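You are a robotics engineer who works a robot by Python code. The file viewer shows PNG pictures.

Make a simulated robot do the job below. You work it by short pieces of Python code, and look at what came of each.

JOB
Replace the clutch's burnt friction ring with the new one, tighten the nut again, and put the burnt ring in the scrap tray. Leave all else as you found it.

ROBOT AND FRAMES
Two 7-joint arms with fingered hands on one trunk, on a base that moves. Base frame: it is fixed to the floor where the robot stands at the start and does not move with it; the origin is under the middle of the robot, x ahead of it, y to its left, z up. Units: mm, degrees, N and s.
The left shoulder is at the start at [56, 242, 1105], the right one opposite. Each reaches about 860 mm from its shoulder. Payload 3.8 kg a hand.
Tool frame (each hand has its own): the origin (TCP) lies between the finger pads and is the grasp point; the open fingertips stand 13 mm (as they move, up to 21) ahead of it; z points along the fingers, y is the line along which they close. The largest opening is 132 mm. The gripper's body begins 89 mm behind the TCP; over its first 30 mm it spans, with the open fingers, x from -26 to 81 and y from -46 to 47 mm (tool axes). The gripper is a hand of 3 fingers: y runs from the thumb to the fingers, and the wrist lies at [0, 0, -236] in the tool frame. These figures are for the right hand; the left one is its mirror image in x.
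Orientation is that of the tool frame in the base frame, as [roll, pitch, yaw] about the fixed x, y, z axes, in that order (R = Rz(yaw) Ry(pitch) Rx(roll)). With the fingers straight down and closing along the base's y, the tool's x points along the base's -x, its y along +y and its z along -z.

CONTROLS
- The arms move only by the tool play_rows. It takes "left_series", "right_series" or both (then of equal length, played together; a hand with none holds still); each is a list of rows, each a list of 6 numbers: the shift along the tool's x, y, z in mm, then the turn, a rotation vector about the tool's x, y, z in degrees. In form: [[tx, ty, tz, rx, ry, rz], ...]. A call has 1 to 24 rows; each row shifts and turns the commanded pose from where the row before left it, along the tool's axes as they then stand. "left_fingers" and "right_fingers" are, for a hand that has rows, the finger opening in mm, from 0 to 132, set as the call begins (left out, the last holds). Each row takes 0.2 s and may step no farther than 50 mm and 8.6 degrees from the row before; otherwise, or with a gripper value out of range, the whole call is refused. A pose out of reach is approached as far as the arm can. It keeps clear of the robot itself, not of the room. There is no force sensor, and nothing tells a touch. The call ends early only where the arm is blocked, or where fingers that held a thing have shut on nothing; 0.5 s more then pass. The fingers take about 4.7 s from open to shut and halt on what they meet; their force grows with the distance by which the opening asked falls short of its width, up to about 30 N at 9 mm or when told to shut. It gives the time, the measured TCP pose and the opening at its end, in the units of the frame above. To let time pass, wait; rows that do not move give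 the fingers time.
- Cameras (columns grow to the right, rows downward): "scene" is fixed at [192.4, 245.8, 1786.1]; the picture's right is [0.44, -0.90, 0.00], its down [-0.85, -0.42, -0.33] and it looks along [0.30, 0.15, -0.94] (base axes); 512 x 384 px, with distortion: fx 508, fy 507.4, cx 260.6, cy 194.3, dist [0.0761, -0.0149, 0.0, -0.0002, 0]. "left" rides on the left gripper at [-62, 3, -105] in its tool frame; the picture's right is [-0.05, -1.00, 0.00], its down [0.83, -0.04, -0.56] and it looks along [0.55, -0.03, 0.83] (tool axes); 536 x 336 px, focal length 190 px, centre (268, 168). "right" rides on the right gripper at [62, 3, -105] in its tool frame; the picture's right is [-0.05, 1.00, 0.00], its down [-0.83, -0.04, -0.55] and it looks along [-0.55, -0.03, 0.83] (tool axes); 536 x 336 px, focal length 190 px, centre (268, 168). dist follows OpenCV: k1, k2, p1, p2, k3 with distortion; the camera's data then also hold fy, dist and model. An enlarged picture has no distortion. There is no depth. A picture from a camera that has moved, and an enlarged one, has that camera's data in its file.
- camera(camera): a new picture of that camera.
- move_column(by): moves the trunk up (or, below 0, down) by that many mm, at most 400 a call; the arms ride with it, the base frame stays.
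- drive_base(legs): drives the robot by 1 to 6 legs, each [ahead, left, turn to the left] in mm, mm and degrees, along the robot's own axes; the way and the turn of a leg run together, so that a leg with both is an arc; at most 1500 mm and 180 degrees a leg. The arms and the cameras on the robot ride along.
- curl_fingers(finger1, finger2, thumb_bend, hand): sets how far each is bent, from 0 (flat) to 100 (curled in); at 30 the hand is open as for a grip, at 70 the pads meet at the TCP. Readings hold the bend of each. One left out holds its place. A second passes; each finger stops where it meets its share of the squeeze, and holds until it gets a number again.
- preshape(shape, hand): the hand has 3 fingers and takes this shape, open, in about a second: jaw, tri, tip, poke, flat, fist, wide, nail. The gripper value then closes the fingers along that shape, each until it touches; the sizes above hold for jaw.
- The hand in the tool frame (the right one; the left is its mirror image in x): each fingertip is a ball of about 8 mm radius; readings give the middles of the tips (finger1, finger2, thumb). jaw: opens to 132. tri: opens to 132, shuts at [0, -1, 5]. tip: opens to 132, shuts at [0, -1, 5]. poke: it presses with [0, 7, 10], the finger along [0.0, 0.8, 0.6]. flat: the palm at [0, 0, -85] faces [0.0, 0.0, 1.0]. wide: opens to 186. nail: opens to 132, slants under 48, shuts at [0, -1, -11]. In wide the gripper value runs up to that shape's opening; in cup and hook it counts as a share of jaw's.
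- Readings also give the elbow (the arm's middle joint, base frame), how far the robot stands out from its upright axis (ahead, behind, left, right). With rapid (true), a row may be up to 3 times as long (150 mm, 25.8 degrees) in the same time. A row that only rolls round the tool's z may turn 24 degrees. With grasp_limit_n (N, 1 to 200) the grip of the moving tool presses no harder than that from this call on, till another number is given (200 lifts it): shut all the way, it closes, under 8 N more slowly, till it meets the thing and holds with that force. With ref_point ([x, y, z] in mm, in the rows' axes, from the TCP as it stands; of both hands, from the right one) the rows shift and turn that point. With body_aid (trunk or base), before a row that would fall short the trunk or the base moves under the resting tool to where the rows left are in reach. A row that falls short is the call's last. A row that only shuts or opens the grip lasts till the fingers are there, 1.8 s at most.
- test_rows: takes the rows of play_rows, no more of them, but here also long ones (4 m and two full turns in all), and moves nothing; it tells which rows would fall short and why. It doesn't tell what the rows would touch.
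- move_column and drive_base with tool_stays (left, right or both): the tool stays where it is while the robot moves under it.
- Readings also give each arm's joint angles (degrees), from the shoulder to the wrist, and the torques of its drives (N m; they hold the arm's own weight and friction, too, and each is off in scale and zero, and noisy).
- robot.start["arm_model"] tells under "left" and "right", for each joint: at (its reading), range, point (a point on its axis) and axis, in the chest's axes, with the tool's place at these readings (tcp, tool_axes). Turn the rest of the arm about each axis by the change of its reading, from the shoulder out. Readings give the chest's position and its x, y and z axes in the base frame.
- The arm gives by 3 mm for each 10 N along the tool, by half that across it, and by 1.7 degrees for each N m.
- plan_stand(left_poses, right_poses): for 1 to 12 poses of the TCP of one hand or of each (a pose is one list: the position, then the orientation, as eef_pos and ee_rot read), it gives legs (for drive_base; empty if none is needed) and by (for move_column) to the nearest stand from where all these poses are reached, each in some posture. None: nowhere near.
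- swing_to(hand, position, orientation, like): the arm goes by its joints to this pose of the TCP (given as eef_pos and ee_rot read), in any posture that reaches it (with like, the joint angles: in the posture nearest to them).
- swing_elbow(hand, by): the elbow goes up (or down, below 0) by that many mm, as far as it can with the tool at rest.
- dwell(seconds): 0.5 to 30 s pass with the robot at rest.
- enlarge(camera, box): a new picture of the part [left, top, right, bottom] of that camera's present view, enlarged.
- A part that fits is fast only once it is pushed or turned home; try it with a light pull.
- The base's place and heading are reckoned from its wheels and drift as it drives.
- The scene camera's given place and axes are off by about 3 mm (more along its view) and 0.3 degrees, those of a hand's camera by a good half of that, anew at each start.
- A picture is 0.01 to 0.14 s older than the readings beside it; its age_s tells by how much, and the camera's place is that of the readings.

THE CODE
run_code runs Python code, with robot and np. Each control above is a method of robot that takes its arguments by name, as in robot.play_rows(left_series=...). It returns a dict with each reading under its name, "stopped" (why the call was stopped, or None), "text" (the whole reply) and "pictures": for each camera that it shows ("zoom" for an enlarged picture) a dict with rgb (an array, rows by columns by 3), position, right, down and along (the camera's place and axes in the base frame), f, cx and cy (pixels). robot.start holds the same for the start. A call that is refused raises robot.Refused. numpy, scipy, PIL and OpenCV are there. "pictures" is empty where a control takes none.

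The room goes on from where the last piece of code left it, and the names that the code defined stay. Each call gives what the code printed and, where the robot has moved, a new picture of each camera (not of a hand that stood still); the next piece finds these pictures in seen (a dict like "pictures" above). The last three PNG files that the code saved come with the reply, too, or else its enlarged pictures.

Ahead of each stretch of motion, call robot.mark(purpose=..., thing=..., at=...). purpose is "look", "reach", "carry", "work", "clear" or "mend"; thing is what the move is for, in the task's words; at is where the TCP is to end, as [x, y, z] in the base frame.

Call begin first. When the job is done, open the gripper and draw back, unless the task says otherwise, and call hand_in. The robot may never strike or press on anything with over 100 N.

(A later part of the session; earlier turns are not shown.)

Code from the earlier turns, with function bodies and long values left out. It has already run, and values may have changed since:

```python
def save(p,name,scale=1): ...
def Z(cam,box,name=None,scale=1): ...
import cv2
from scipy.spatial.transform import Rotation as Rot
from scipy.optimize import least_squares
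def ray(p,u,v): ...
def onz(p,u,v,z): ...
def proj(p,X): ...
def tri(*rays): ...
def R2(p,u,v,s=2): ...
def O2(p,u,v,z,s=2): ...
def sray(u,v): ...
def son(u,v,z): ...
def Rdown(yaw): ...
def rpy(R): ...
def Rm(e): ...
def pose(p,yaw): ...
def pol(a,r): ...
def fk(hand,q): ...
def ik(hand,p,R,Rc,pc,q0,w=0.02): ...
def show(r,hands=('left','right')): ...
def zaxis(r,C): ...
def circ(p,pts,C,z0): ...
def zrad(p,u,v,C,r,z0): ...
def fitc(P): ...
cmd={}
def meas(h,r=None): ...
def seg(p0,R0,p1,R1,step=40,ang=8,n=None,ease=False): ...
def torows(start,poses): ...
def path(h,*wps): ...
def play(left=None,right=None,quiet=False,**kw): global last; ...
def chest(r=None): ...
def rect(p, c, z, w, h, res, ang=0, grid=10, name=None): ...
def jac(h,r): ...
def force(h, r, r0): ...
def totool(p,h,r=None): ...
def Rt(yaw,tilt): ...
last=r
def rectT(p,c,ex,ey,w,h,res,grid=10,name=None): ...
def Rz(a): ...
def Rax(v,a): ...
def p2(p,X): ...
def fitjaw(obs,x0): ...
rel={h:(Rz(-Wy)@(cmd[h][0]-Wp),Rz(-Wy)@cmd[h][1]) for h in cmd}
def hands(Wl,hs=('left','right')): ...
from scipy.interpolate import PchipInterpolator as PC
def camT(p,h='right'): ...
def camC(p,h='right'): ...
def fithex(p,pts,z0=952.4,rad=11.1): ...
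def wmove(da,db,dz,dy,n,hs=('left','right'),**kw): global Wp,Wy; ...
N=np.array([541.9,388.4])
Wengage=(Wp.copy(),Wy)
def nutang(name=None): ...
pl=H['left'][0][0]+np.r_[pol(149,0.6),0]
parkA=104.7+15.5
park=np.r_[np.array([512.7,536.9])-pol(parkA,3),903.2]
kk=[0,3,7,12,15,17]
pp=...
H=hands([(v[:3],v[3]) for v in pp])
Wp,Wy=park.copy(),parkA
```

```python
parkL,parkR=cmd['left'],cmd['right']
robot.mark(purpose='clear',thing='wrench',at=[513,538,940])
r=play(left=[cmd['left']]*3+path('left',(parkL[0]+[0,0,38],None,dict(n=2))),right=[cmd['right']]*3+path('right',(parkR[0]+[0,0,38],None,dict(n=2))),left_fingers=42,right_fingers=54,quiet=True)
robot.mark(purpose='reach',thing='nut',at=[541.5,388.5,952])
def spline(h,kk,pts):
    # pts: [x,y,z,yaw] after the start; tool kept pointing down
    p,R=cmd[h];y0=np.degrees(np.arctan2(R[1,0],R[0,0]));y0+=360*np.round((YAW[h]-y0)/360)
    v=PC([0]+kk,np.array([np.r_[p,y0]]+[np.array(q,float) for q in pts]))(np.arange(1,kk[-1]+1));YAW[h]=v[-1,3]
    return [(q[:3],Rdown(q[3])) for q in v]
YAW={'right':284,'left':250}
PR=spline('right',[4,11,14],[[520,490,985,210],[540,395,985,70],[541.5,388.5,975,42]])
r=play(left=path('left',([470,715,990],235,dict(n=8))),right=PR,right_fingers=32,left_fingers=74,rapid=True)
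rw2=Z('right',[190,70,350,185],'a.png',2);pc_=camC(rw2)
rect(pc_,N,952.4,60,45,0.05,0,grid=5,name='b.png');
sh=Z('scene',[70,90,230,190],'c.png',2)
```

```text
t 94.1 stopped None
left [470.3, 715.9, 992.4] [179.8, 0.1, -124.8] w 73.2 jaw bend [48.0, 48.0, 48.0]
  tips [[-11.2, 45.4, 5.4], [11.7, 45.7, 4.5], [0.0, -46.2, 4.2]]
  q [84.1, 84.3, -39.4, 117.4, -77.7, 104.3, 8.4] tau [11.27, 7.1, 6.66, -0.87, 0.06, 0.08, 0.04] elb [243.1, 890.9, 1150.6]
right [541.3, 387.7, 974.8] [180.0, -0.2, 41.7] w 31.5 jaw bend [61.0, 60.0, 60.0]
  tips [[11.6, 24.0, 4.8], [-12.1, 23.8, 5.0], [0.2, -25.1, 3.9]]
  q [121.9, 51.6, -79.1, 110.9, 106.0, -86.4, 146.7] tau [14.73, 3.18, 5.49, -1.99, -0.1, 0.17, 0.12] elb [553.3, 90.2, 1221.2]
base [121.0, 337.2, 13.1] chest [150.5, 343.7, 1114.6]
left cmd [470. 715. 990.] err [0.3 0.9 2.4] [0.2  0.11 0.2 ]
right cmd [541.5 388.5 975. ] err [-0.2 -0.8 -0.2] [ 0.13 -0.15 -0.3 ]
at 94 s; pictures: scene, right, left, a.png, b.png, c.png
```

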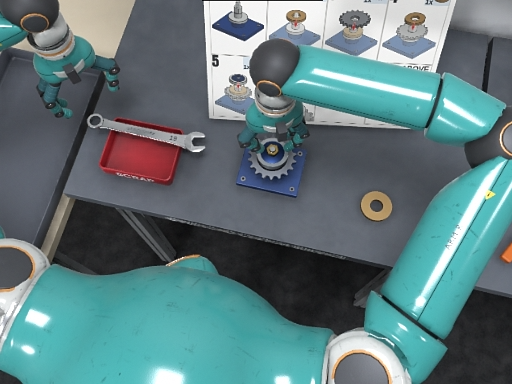

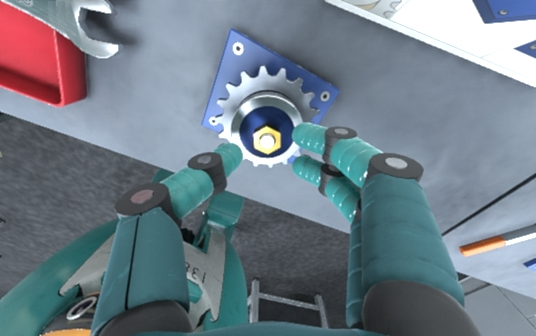

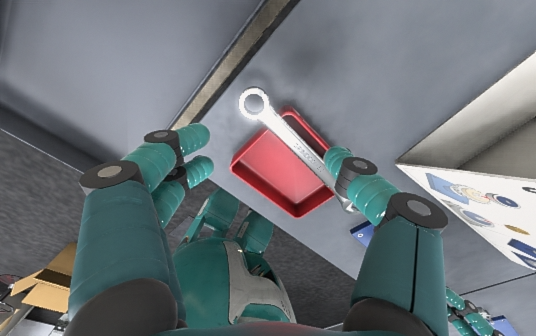

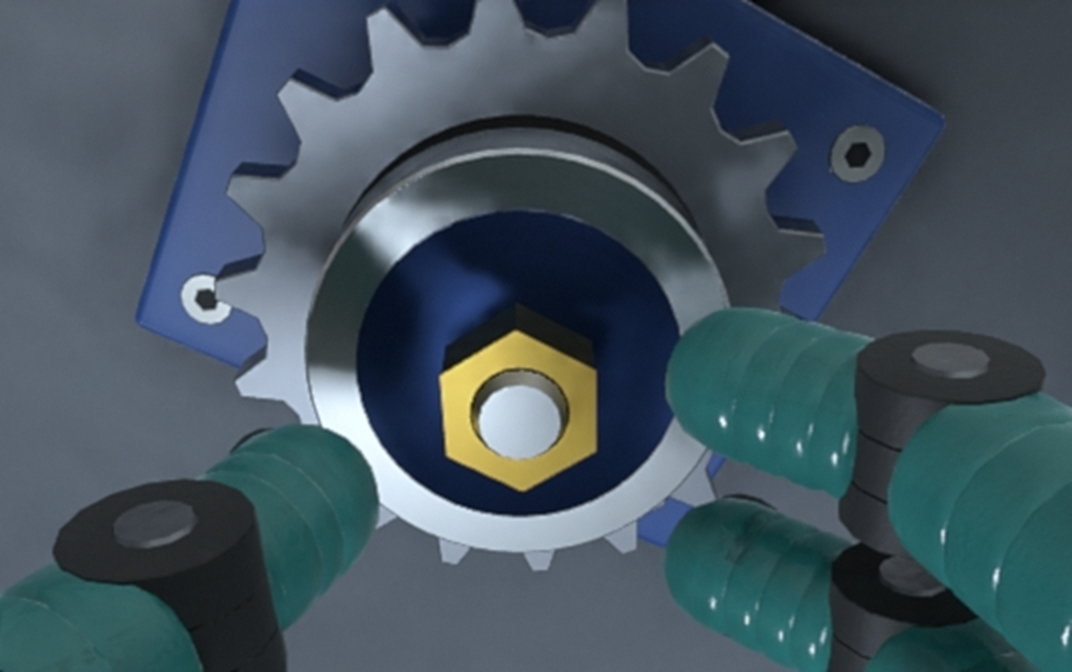

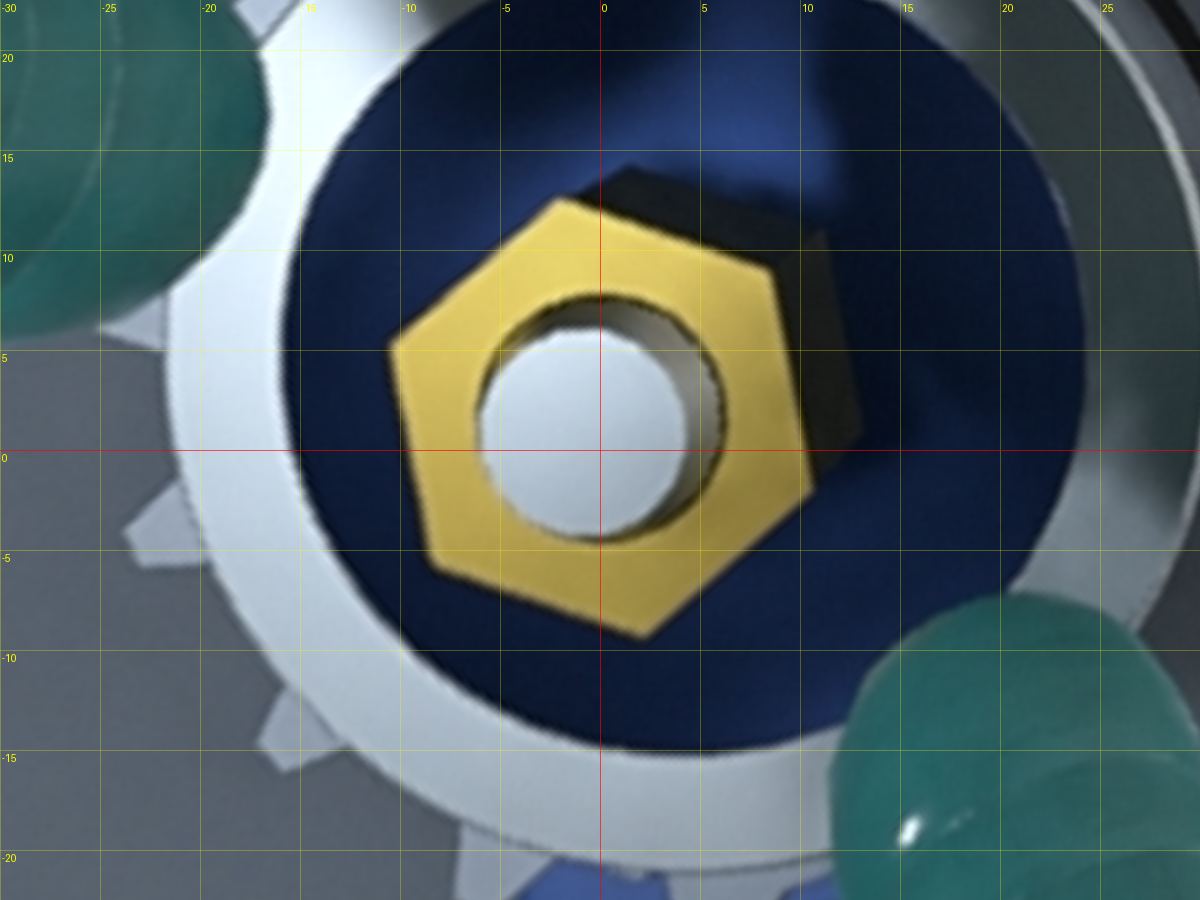

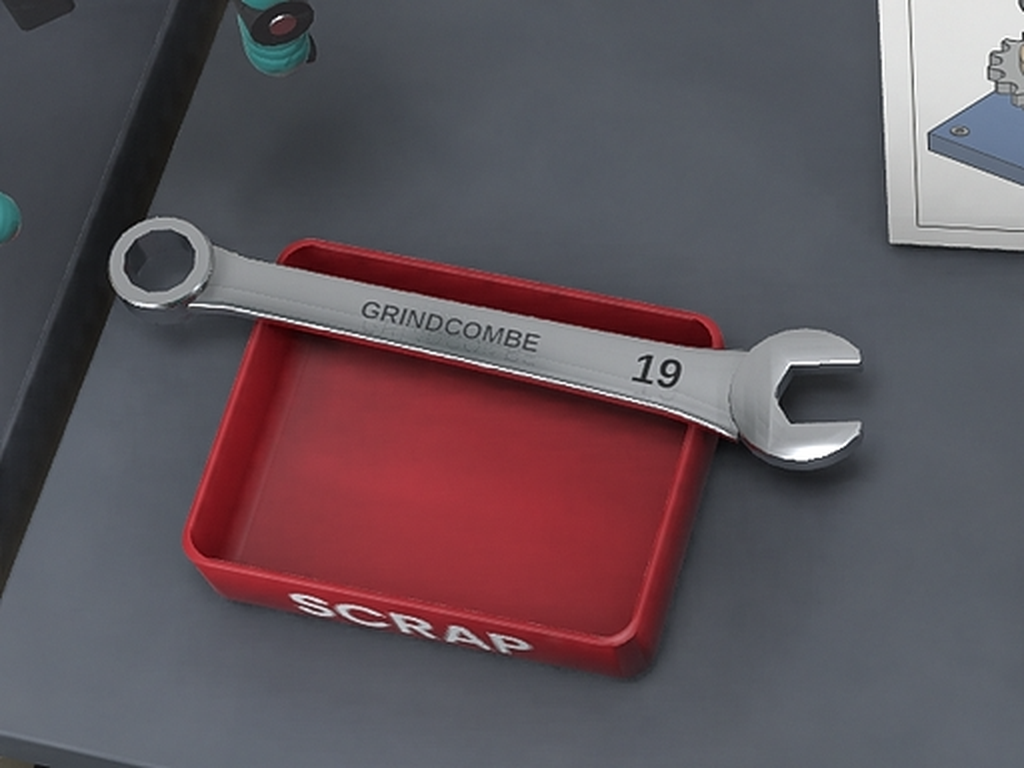

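```python
N=np.array([541.6,388.8]);nutT=np.array([0,1.7,0])
def npose(yaw,z): 
    R=Rdown(yaw);return (np.r_[N,z]-R@nutT,R)
def findnut(p,z,c=None,name=None):
    c=N if c is None else c
    im=rect(p,c,z,40,40,0.05,0,grid=5,name=name).astype(float)
    m=((im[...,0]-im[...,2])/(im[...,0]+im[...,2]+10)>0.18)
    v=im[...,0];thr=0.6*np.percentile(v[m],70);m&=v>thr
    m=cv2.morphologyEx(m.astype(np.uint8),cv2.MORPH_OPEN,np.ones((7,7)))
    cs,_=cv2.findContours(m,cv2.RETR_EXTERNAL,cv2.CHAIN_APPROX_NONE);P=max(cs,key=cv2.contourArea)[:,0].astype(float)
    P=np.c_[(P[:,0]-400)*0.05,-(P[:,1]-400)*0.05]
    def f(x):
        n=np.array([pol(x[2]+30+60*k,1) for k in range(6)]);return ((P-x[:2])@n.T).max(1)-x[3]
    b=min((least_squares(f,[*P.mean(0),a,9.5],loss='cauchy',f_scale=0.1) for a in (0,15,30,45)),key=lambda s:s.cost)
    return dict(c=c+b.x[:2],ang=round(b.x[2]%60,1),af=round(2*b.x[3],2),inl=round((np.abs(b.fun)<0.2).mean(),2))
print(findnut(pc_,952.4))
robot.mark(purpose='reach',thing='nut',at=[541.6,388.8,954])
p,R=npose(41,954.2)
r=play(right=path('right',(p+[0,0,6],R,dict(n=2)),(p,R,dict(n=2))),right_fingers=26,quiet=True);r0=last
r=play(right=[cmd['right']],right_fingers=0,grasp_limit_n=12);print(force('right',r,r0))
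rw2=Z('right',[200,100,340,200],'a.png',2);print(findnut(camC(rw2),952.4))
```

```text
{'c': array([541.91, 390.08]), 'ang': np.float64(41.0), 'af': np.float64(19.23), 'inl': np.float64(1.0)}
t 96.9 stopped None
right [539.4, 389.8, 954.6] [179.9, -0.2, 41.1] w 14.0 jaw bend [66.0, 65.0, 66.0]
  tips [[11.6, 14.8, 4.8], [-11.4, 16.5, 5.8], [-0.3, -15.3, 4.6]]
  q [120.2, 50.8, -80.2, 111.8, 103.6, -84.8, 148.4] tau [14.9, 2.15, 6.43, -1.48, 0.25, 0.25, 0.25] elb [558.9, 92.9, 1211.4]
base [121.0, 337.2, 13.1] chest [150.5, 343.7, 1114.6]
right cmd [540.48 390.08 954.2 ] err [-1.08 -0.28  0.4 ] [ 0.06 -0.22  0.1 ]
[-1.45 -0.1   1.68]
{'c': array([540.39, 389.5 ]), 'ang': np.float64(41.2), 'af': np.float64(15.72), 'inl': np.float64(0.31)}
at 97 s; pictures: scene, right, a.png
```

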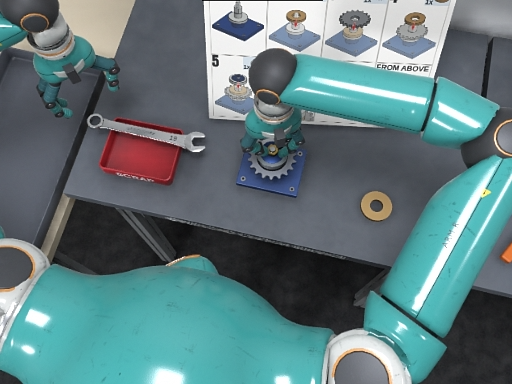

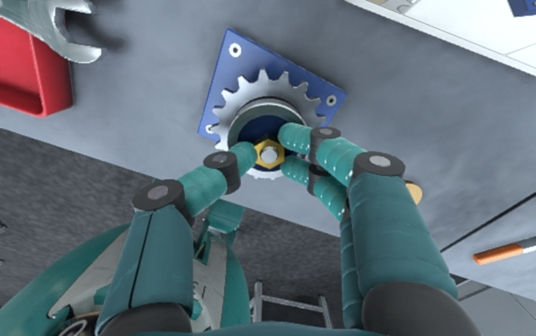

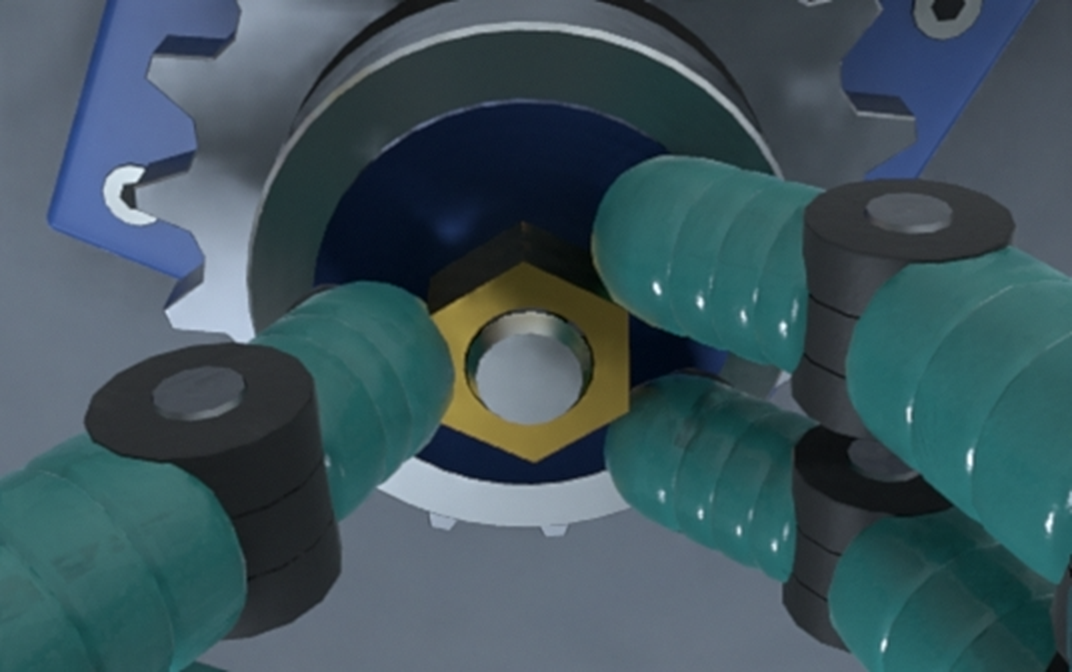

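```python
def spin(y0,y1,z0,z1,n): return [npose(y0+(y1-y0)*s,z0+(z1-z0)*s) for s in np.arange(1,n+1)/n]
robot.mark(purpose='work',thing='nut',at=[541.6,388.8,956])
r=play(right=spin(41,341,954.2,955.8,14),rapid=True)
rw2=Z('right',[200,100,340,200],'a.png',2)
r=play(right=[cmd['right']],right_fingers=29)
rw2=Z('right',[200,100,340,200],'b.png',2);print(findnut(camC(rw2),954,name='c.png'))
```

```text
t 100.2 stopped None
right [538.9, 390.7, 957.2] [-179.8, 0.2, -18.8] w 11.8 jaw bend [68.0, 66.0, 67.0]
  tips [[12.2, 12.2, 4.3], [-11.6, 13.8, 5.0], [0.0, -13.9, 3.7]]
  q [107.9, 47.1, -63.5, 111.1, 96.9, -97.9, -149.9] tau [13.62, 2.89, 5.82, -0.62, 0.36, -0.38, 0.23] elb [567.1, 93.9, 1148.2]
base [121.0, 337.2, 13.1] chest [150.9, 343.6, 1114.4]
right cmd [542.15 390.41 955.8 ] err [-3.25  0.29  1.4 ] [0.25 0.12 0.2 ]
t 101.3 stopped None
right [540.0, 388.8, 955.7] [-179.8, 0.1, -19.0] w 28.4 jaw bend [62.0, 61.0, 61.0]
  tips [[11.6, 22.0, 4.3], [-11.5, 21.6, 4.4], [-0.7, -23.7, 4.0]]
  q [107.8, 47.2, -63.6, 111.2, 97.0, -97.9, -149.6] tau [15.1, 3.95, 5.97, -1.51, 0.05, 0.2, 0.21] elb [568.9, 96.1, 1146.1]
base [121.0, 337.2, 13.1] chest [150.7, 343.3, 1114.5]
right cmd [542.15 390.41 955.8 ] err [-2.15 -1.61 -0.1 ] [ 0.22  0.03 -0.  ]
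{'c': array([543.82, 389.02]), 'ang': np.float64(34.4), 'af': np.float64(18.81), 'inl': np.float64(0.8)}
at 101 s; pictures: scene, right, a.png, b.png, c.png
```

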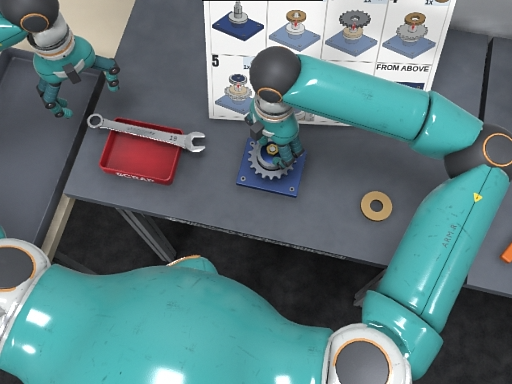

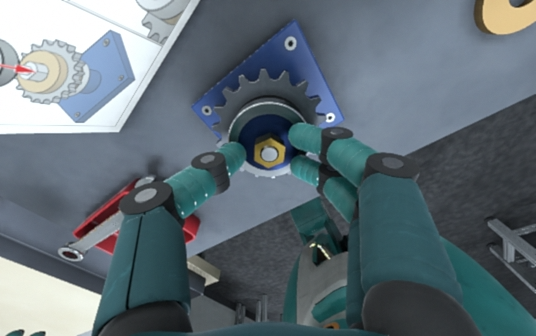

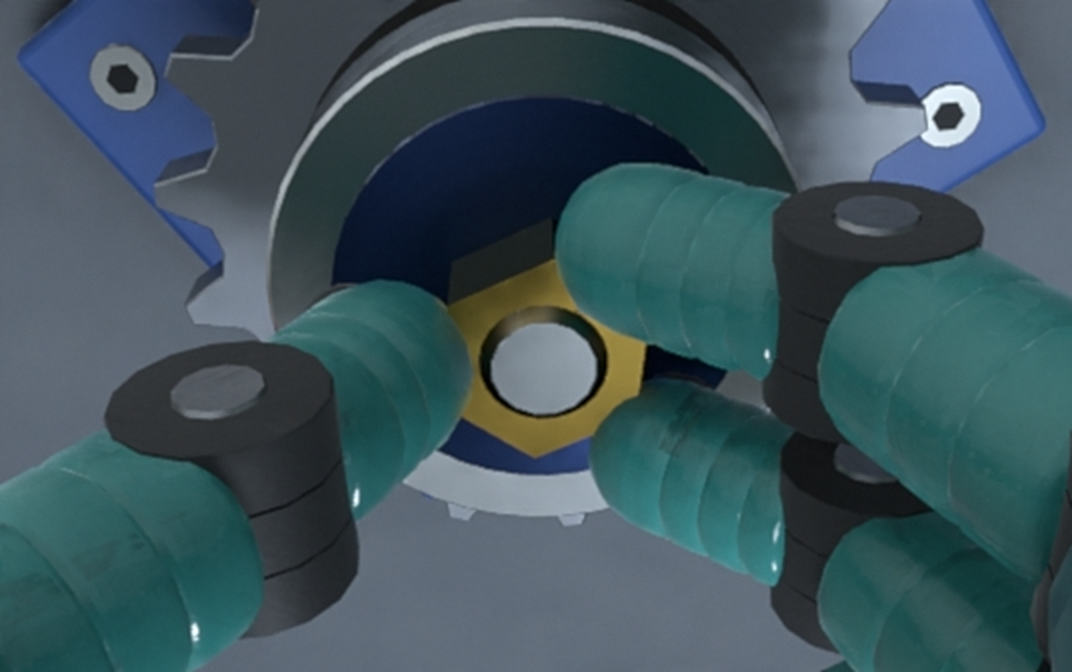

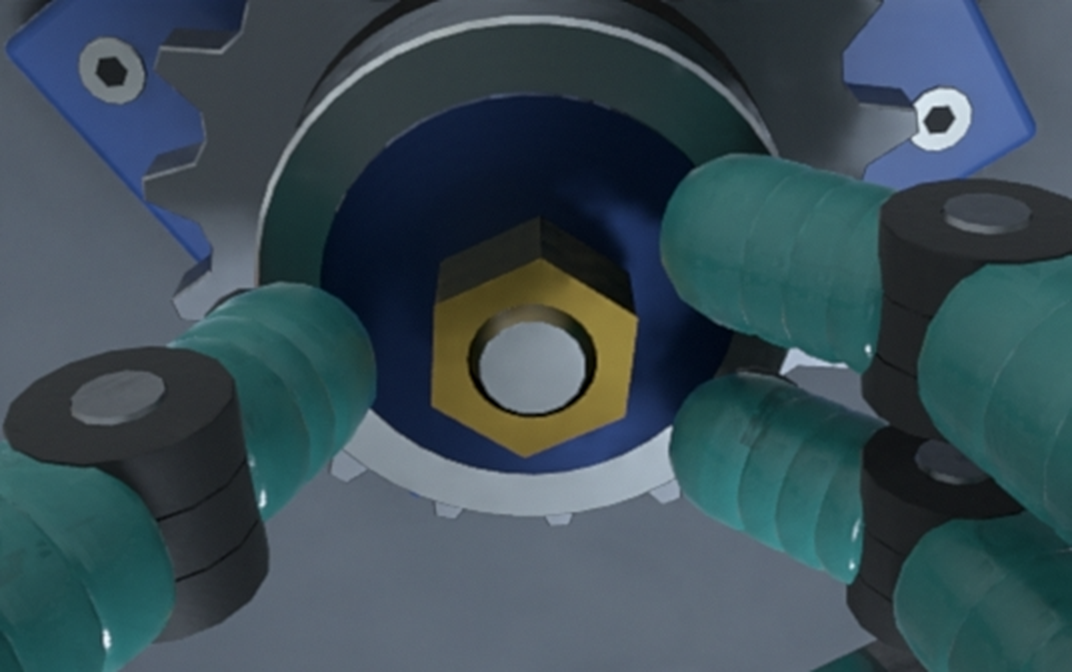

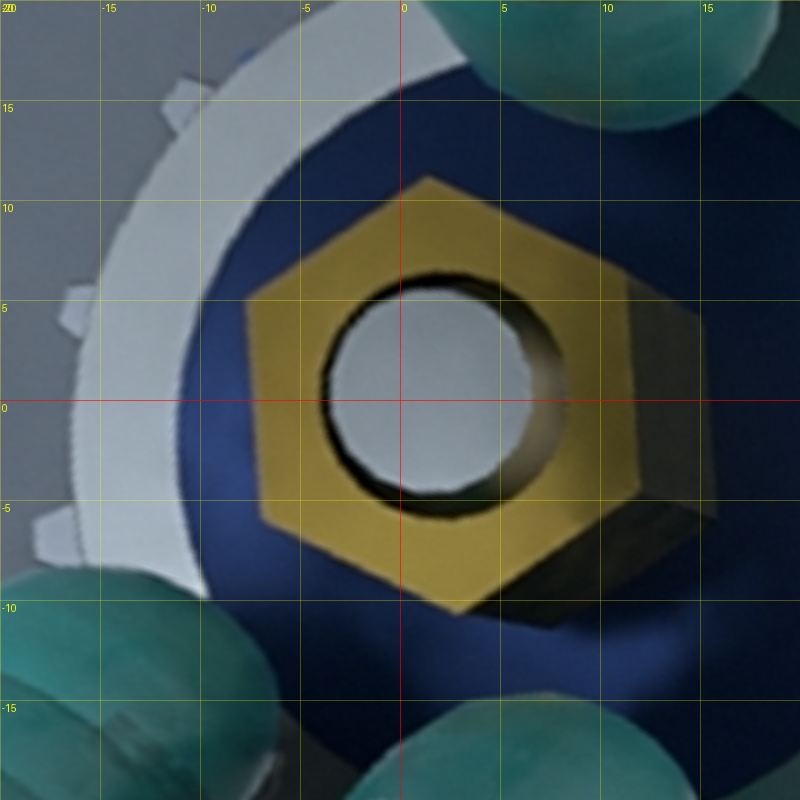

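```python
hist=[]
def plate_c(p):
    # apparent centre of blue disc's near edge, as a reference for the parallax
    im=rect(p,N,940.5,70,70,0.1,0,grid=0).astype(float);g=cv2.GaussianBlur(im[...,0],(0,0),1.0)
    yaw=np.degrees(np.arctan2(*(p['position'][:2]-N)[::-1]));P=[]
    for a in np.r_[yaw+np.arange(-35,60,5),yaw+180+np.arange(-25,30,5)]:
        rr_=np.arange(18,26,0.05);X=np.outer(rr_,pol(a,1));v=cv2.remap(g.astype(np.float32),(350+X[:,0]/0.1).astype(np.float32)[None],(350-X[:,1]/0.1).astype(np.float32)[None],1)[0]
        P.append(X[np.argmax(np.gradient(v))])
    P=np.array(P);s=least_squares(lambda x:np.linalg.norm(P-x[:2],axis=1)-x[2],[0,0,22],loss='cauchy',f_scale=0.1);return N+s.x[:2],s.x[2]
def nutz(p,zg):
    c,rad=plate_c(p);d=findnut(p,zg);o=p['position'];X=np.r_[d['c'],zg];u=(X-o)/np.linalg.norm(X-o)
    return round(zaxis((o,u),c)[0][2],2),d,c,round(rad,2)
print(nutz(pc_,952.4),nutz(camC(rw2),954))
ny,nz=341,955.8;ztop=953.9
def unscrew(start,zg,end=342,rise=1.4):
    global ny,nz,ztop
    robot.mark(purpose='reach',thing='nut',at=[541.6,388.8,float(zg)])
    r0=play(right=spin(ny,start,nz,zg,13),rapid=True,quiet=True)
    if r0['stopped']: return None
    r=play(right=[cmd['right']],right_fingers=0,grasp_limit_n=10,quiet=True);w0=r['right_width']
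    robot.mark(purpose='work',thing='nut',at=[541.6,388.8,float(zg+rise)])
    r=play(right=spin(start,end,zg,zg+rise,14),rapid=True,quiet=True);ny,nz=end,zg+rise
    print('w',w0,r['right_width'],'tau0',r0['right_joint torques'],'tau',r['right_joint torques'],r['stopped'])
    return r
def release(name=None):
    global ztop,pcn
    r=play(right=[cmd['right']],right_fingers=27,quiet=True)
    pcn=camC(Z('right',[200,100,340,200],name,2));o=nutz(pcn,ztop+1.4);ztop=o[0];hist.append(o);print(r['t'],o);return o
r=unscrew(35,953.6);Z('right',[200,100,340,200],'a.png',2);o=release('b.png')
```

```text
(np.float64(952.43), {'c': array([541.91, 390.08]), 'ang': np.float64(41.0), 'af': np.float64(19.23), 'inl': np.float64(1.0)}, array([541.93, 390.07]), np.float64(22.0)) (np.float64(953.33), {'c': array([543.82, 389.02]), 'ang': np.float64(34.4), 'af': np.float64(18.81), 'inl': np.float64(0.8)}, array([543.49, 389.23]), np.float64(21.87))
w 14.6 12.7 tau0 [15.02, 3.69, 6.26, -1.4, -0.01, 0.17, 0.23] tau [14.62, 4.85, 6.65, -2.09, -0.79, -0.42, 0.16] None
110.2 (np.float64(955.69), {'c': array([542.89, 389.2 ]), 'ang': np.float64(46.4), 'af': np.float64(18.94), 'inl': np.float64(0.98)}, array([543.19, 389.39]), np.float64(21.99))
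at 110 s; pictures: scene, a.png, b.png
```

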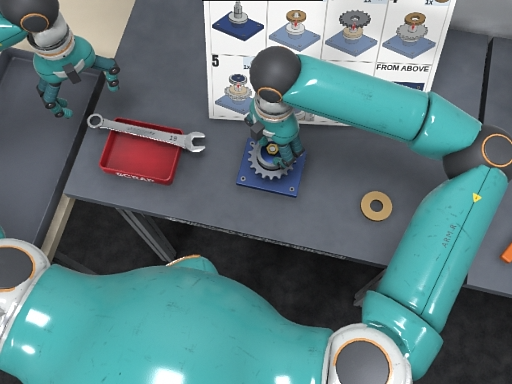

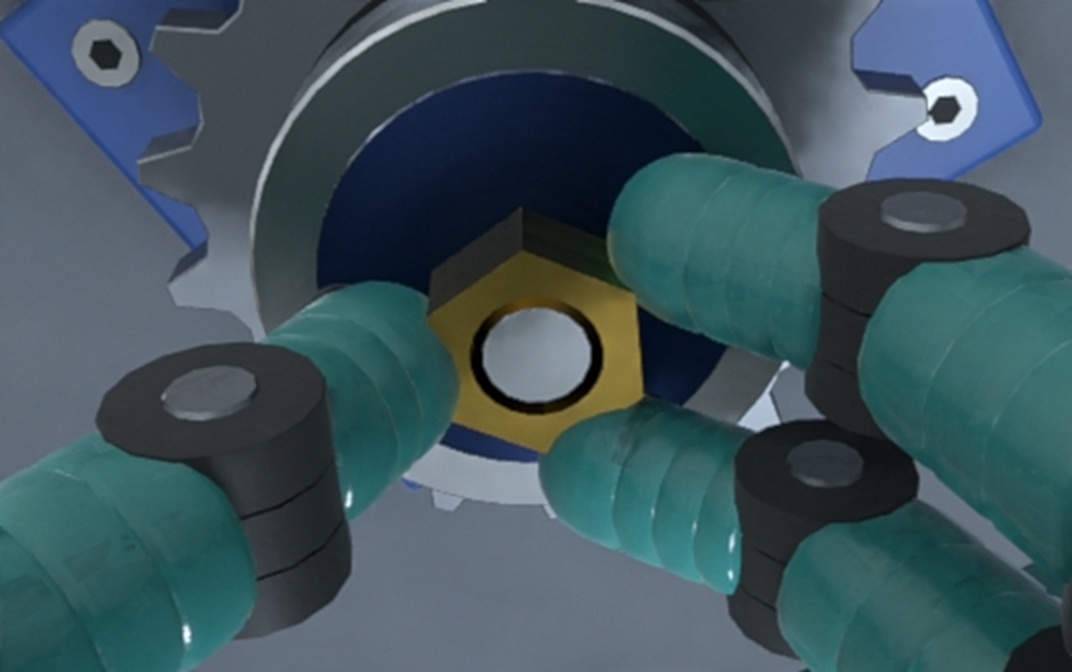

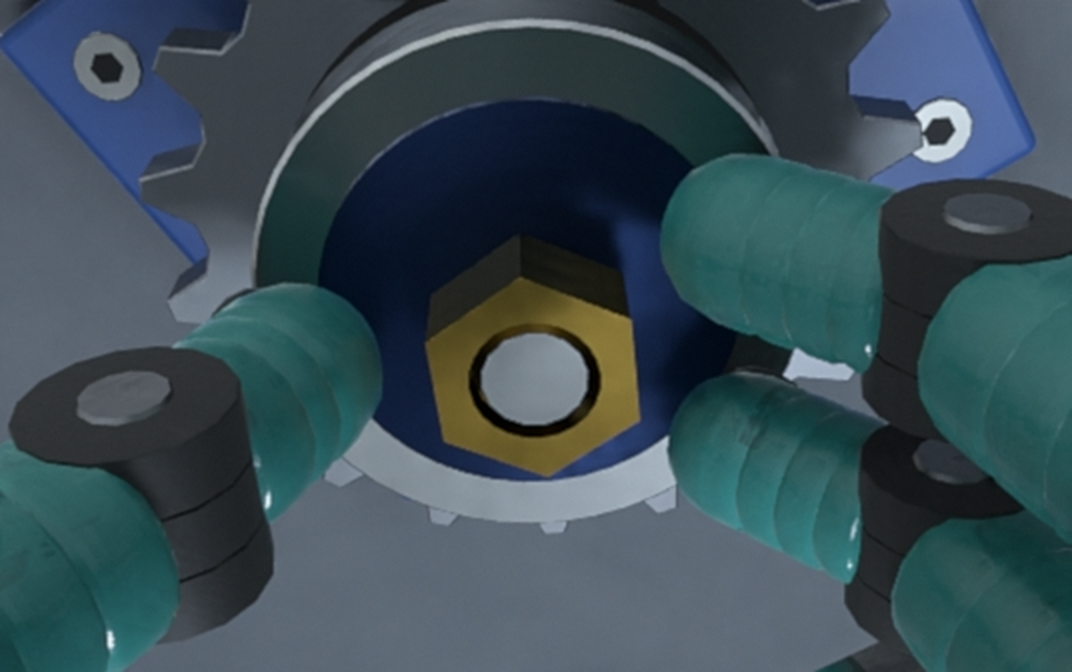

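```python
ztop=955.4;turned=29+293+312
for k in range(5):
    a0=hist[-1][1]['ang'];start=a0 if a0>=28 else a0+60
    zexp=952.3+turned*1.75/360
    r=unscrew(start,max(953.6,zexp-2.0),end=341,rise=1.45)
    if r is None or r['stopped']: break
    ztop=zexp;o=release('b.png')
    turned+=341-start+((o[1]['ang']-341+30)%60-30)
    print('turned',turned,'expected top',952.3+turned*1.75/360)
    if abs(o[0]-(952.3+turned*1.75/360))>1.2 or o[1]['inl']<0.6: break
```

```text
w 14.7 12.9 tau0 [14.16, 2.22, 6.04, -1.59, 0.07, 0.15, 0.24] tau [14.54, 4.95, 4.91, -1.19, -0.67, -1.02, 0.16] None
119.4 (np.float64(957.0), {'c': array([542.63, 390.02]), 'ang': np.float64(45.8), 'af': np.float64(19.07), 'inl': np.float64(1.0)}, array([542.83, 390.2 ]), np.float64(22.18))
turned 933.4000000000001 expected top 956.837361111111
w 12.3 13.5 tau0 [14.76, 2.26, 5.73, -1.67, 0.0, 0.17, 0.19] tau [13.86, 4.15, 5.47, -0.19, 0.31, -0.67, 0.08] None
128.4 (np.float64(957.1), {'c': array([543.91, 389.9 ]), 'ang': np.float64(38.7), 'af': np.float64(18.81), 'inl': np.float64(0.94)}, array([543.49, 390.65]), np.float64(22.06))
turned 1226.3000000000002 expected top 958.2611805555555
w 11.1 9.5 tau0 [14.82, 2.69, 6.42, -1.63, -0.02, 0.17, 0.28] tau [14.89, 3.51, 5.97, -1.74, -0.12, -0.77, 0.24] None
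137.4 (np.float64(956.79), {'c': array([544.03, 389.  ]), 'ang': np.float64(47.4), 'af': np.float64(18.54), 'inl': np.float64(0.95)}, array([542.63, 389.99]), np.float64(21.97))
turned 1535.0000000000002 expected top 959.7618055555555
at 137 s; pictures: scene, b.png
```

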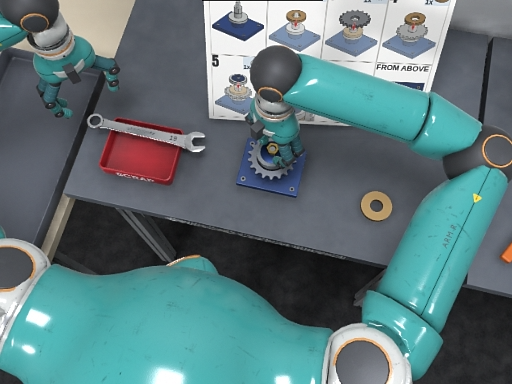

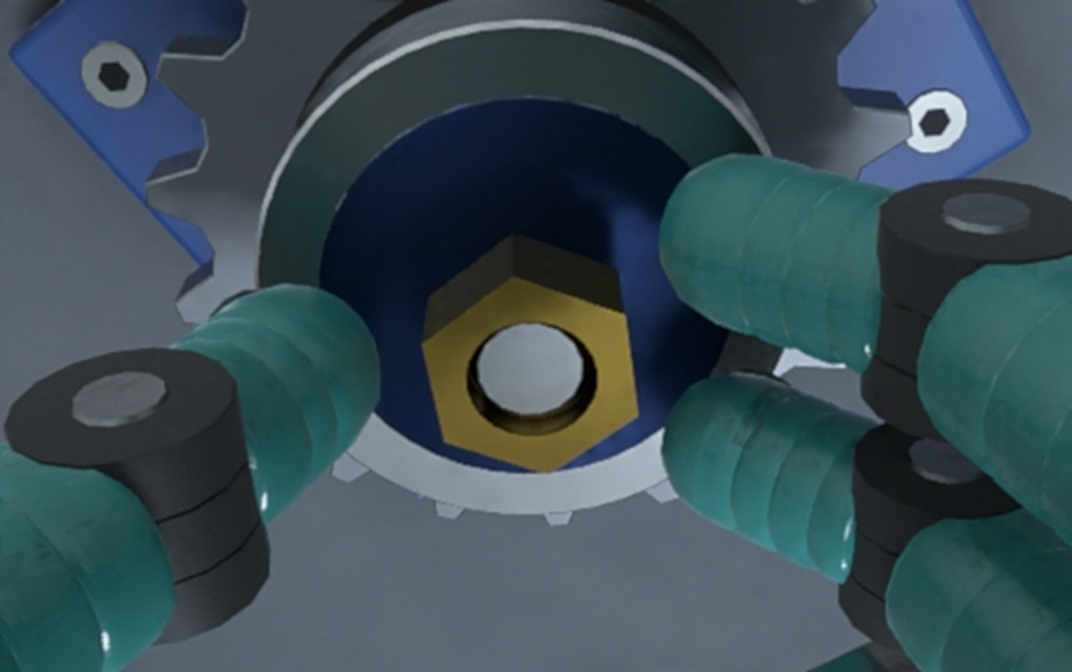

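```python
robot.mark(purpose='reach',thing='nut',at=[541.6,388.8,955])
p,R=npose(347,955.0);p=p+[0.7,0,0]
r0=play(right=[(p,R)],quiet=True)
r=play(right=[cmd['right']],right_fingers=0,grasp_limit_n=7)
pn0=camC(Z('right',[200,100,340,200],'a.png',2));nut_off_pose=cmd['right']
robot.mark(purpose='carry',thing='nut',at=[541.6,388.8,960])
r=play(right=path('right',(p+[0,0,5],None,dict(n=3))));print(force('right',r,r0))
pn1=camC(Z('right',[200,100,340,200],'b.png',2))
```

```text
t 139.4 stopped None
right [539.5, 388.0, 955.2] [-179.9, 0.1, -13.3] w 15.3 jaw bend [68.0, 65.0, 65.0]
  tips [[11.4, 12.7, 3.3], [-12.2, 14.4, 6.2], [-0.7, -16.5, 4.1]]
  q [107.3, 47.1, -63.1, 111.2, 96.7, -98.4, -155.4] tau [14.91, 2.24, 5.9, -1.66, -0.23, 0.26, 0.19] elb [570.7, 92.7, 1144.4]
base [121.0, 337.2, 13.1] chest [151.3, 343.4, 1113.4]
right cmd [542.68 390.46 955.  ] err [-3.18 -2.46  0.2 ] [ 0.12  0.07 -0.3 ]
t 140.3 stopped None
right [540.0, 390.4, 959.3] [-179.8, 0.1, -13.3] w 14.2 jaw bend [68.0, 66.0, 65.0]
  tips [[11.4, 12.7, 3.3], [-12.1, 14.2, 5.8], [-0.7, -16.5, 4.1]]
  q [107.6, 47.2, -62.7, 111.1, 97.1, -98.7, -155.5] tau [15.06, 4.43, 6.11, -1.46, -0.05, -0.14, 0.26] elb [568.5, 94.2, 1146.8]
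base [121.0, 337.2, 13.1] chest [151.3, 343.6, 1113.4]
right cmd [542.68 390.46 960.  ] err [-2.68 -0.06 -0.7 ] [ 0.22  0.05 -0.3 ]
[ 0.74 -1.32  1.24]
at 140 s; pictures: scene, right, a.png, b.png
```

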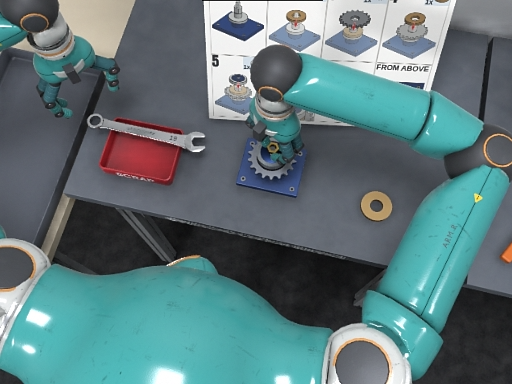

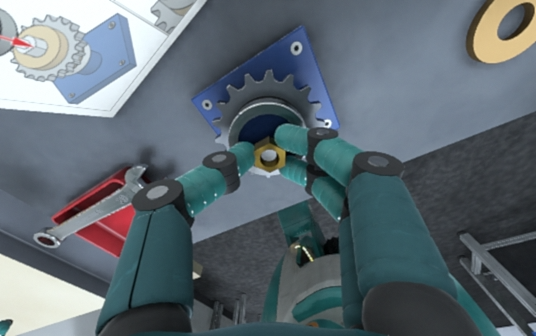

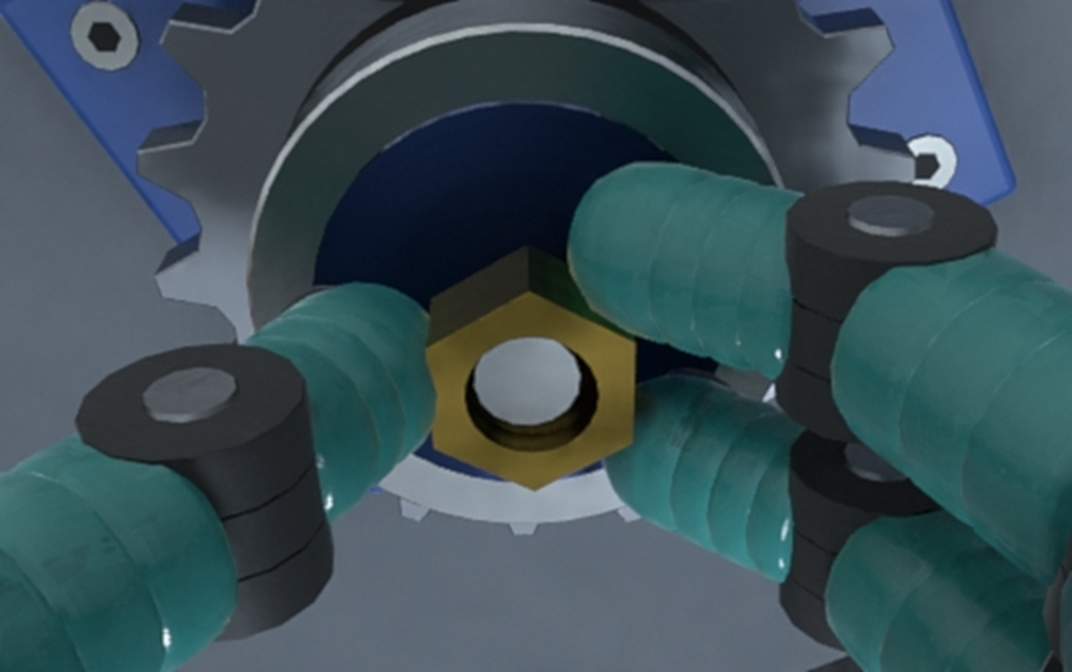

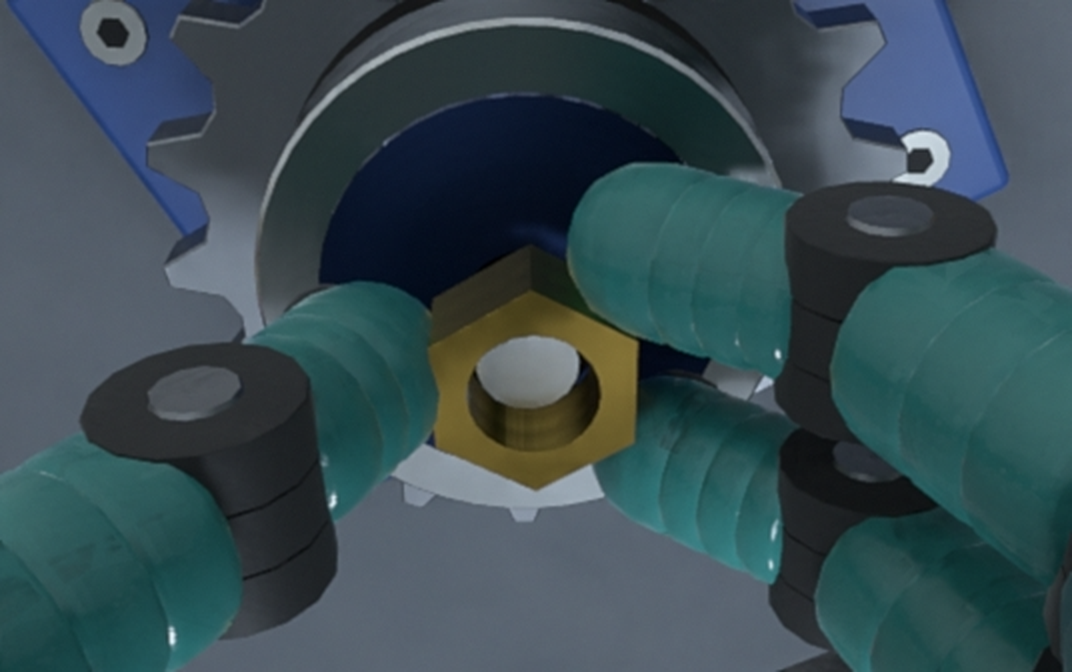

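```python
YAW={'right':347,'left':235}
p=cmd['right'][0];nutspot=np.array([530,258.])
robot.mark(purpose='carry',thing='nut',at=[530,258,877])
PR=spline('right',[2,4,8,12,15],[[p[0],p[1],970,347],[p[0],p[1]-1,984,346],[532,280,975,325],[530,258,895,317],[530,258,877.3,317]])
PLf=spline('left',[15],[[515,560,1000,205]])
r=play(right=PR,left=PLf);print(force('right',r,r0))
Z('right',[200,100,340,200],'a.png',2);
```

```text
t 143.8 stopped None
left [516.6, 562.1, 1002.3] [179.8, 0.3, -155.0] w 73.2 jaw bend [48.0, 48.0, 48.0]
  tips [[-11.2, 45.4, 5.4], [11.7, 45.7, 4.5], [0.0, -46.2, 4.2]]
  q [107.5, 61.5, -58.9, 113.0, -77.1, 101.8, -0.1] tau [14.09, 4.44, 6.75, -0.45, 0.09, -0.02, 0.05] elb [367.3, 812.6, 1171.1]
right [527.2, 256.8, 876.5] [-179.9, 0.1, -43.3] w 12.8 jaw bend [68.0, 67.0, 66.0]
  tips [[11.7, 12.4, 4.8], [-11.8, 13.4, 5.3], [0.8, -15.4, 2.8]]
  q [90.1, 69.6, -63.0, 131.2, 89.2, -89.8, -131.6] tau [11.57, 4.36, 5.37, 0.0, 0.03, 0.11, 0.16] elb [524.4, -43.3, 1112.7]
base [121.0, 337.2, 13.1] chest [149.9, 344.0, 1113.6]
left cmd [ 515.  560. 1000.] err [1.6 2.1 2.3] [ 0.31 -0.19  0.  ]
right cmd [530.  258.  877.3] err [-2.8 -1.2 -0.8] [ 0.14  0.   -0.3 ]
[-0.33 -0.5  -4.52]
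at 144 s; pictures: scene, right, left, a.png
```

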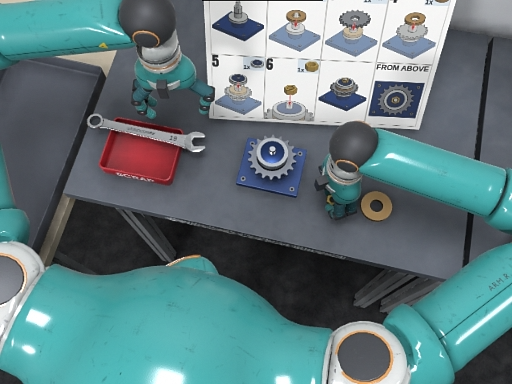

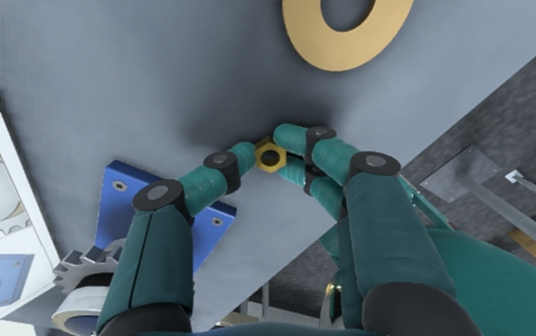

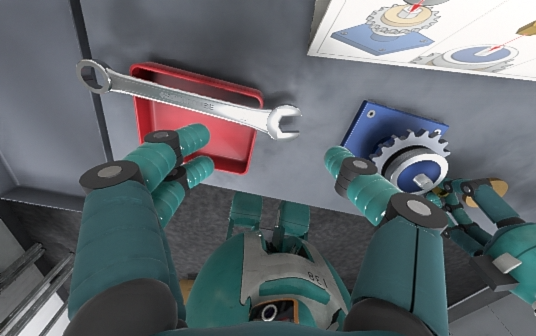

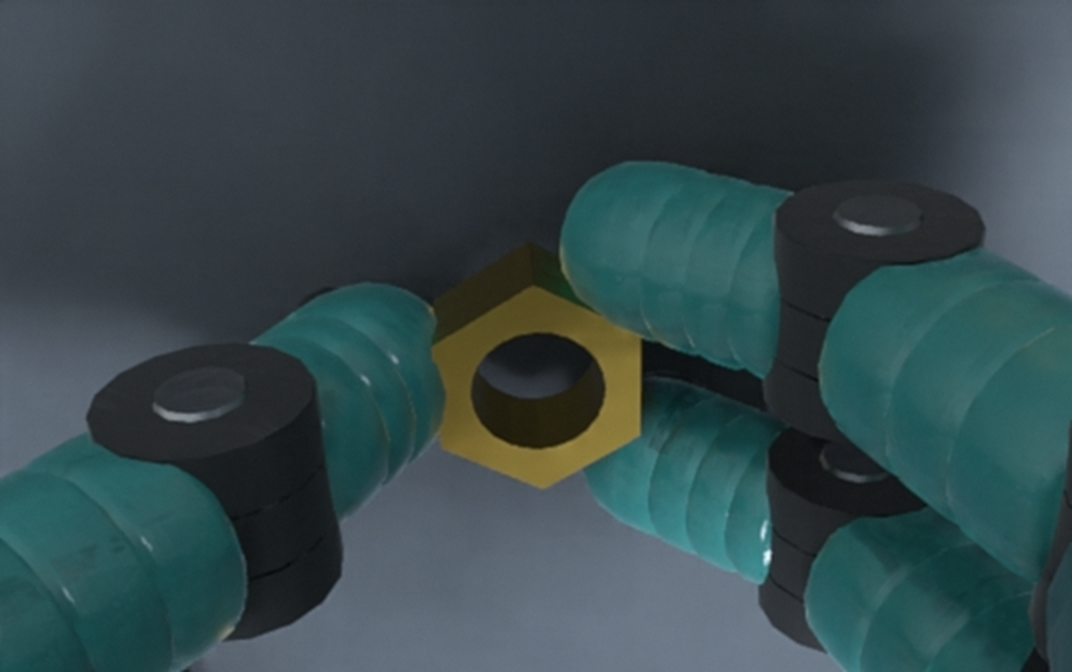

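```python
def ringfit(p,z,c,name=None):
    im=rect(p,c,z,80,80,0.1,0,grid=10,name=name).astype(float)
    m=((im[...,0]-im[...,2])/(im[...,0]+im[...,2]+10)>0.12);v=im[...,0];m&=v>0.75*np.percentile(v[m],60)
    valid=cv2.erode((im.sum(2)>0).astype(np.uint8),np.ones((9,9)))
    cs,_=cv2.findContours(m.astype(np.uint8),cv2.RETR_LIST,cv2.CHAIN_APPROX_NONE);P=np.vstack([k[:,0] for k in cs if len(k)>100]);P=P[valid[P[:,1],P[:,0]]>0].astype(float)
    P=np.c_[(P[:,0]-400)*0.1,-(P[:,1]-400)*0.1];d=np.linalg.norm(P,axis=1);out=[]
    for Q,r_ in ((P[d>21],29),(P[d<=21],12.4)):
        s=least_squares(lambda x:np.linalg.norm(Q-x[:2],axis=1)-x[2],[0,0,r_],loss='soft_l1',f_scale=0.3)
        s=least_squares(lambda x:np.linalg.norm(Q-x[:2],axis=1)-x[2],s.x,loss='cauchy',f_scale=0.1);out.append((c+s.x[:2],round(s.x[2],2)))
    return out
p=camC(Z('right',[275,0,425,90]));o=ringfit(p,871,np.array([557,177.]));print(o,p['position'][2]-(p['position'][2]-871)*29/o[0][1])
Z('scene',[230,125,315,190],'a.png',2);Z('left',[360,115,470,205],'b.png',2);
```

```text
[(array([558.86, 177.13]), np.float64(28.8)), (array([558.95, 177.15]), np.float64(12.48))] 870.2270833333333
at 144 s; pictures: a.png, b.png
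```

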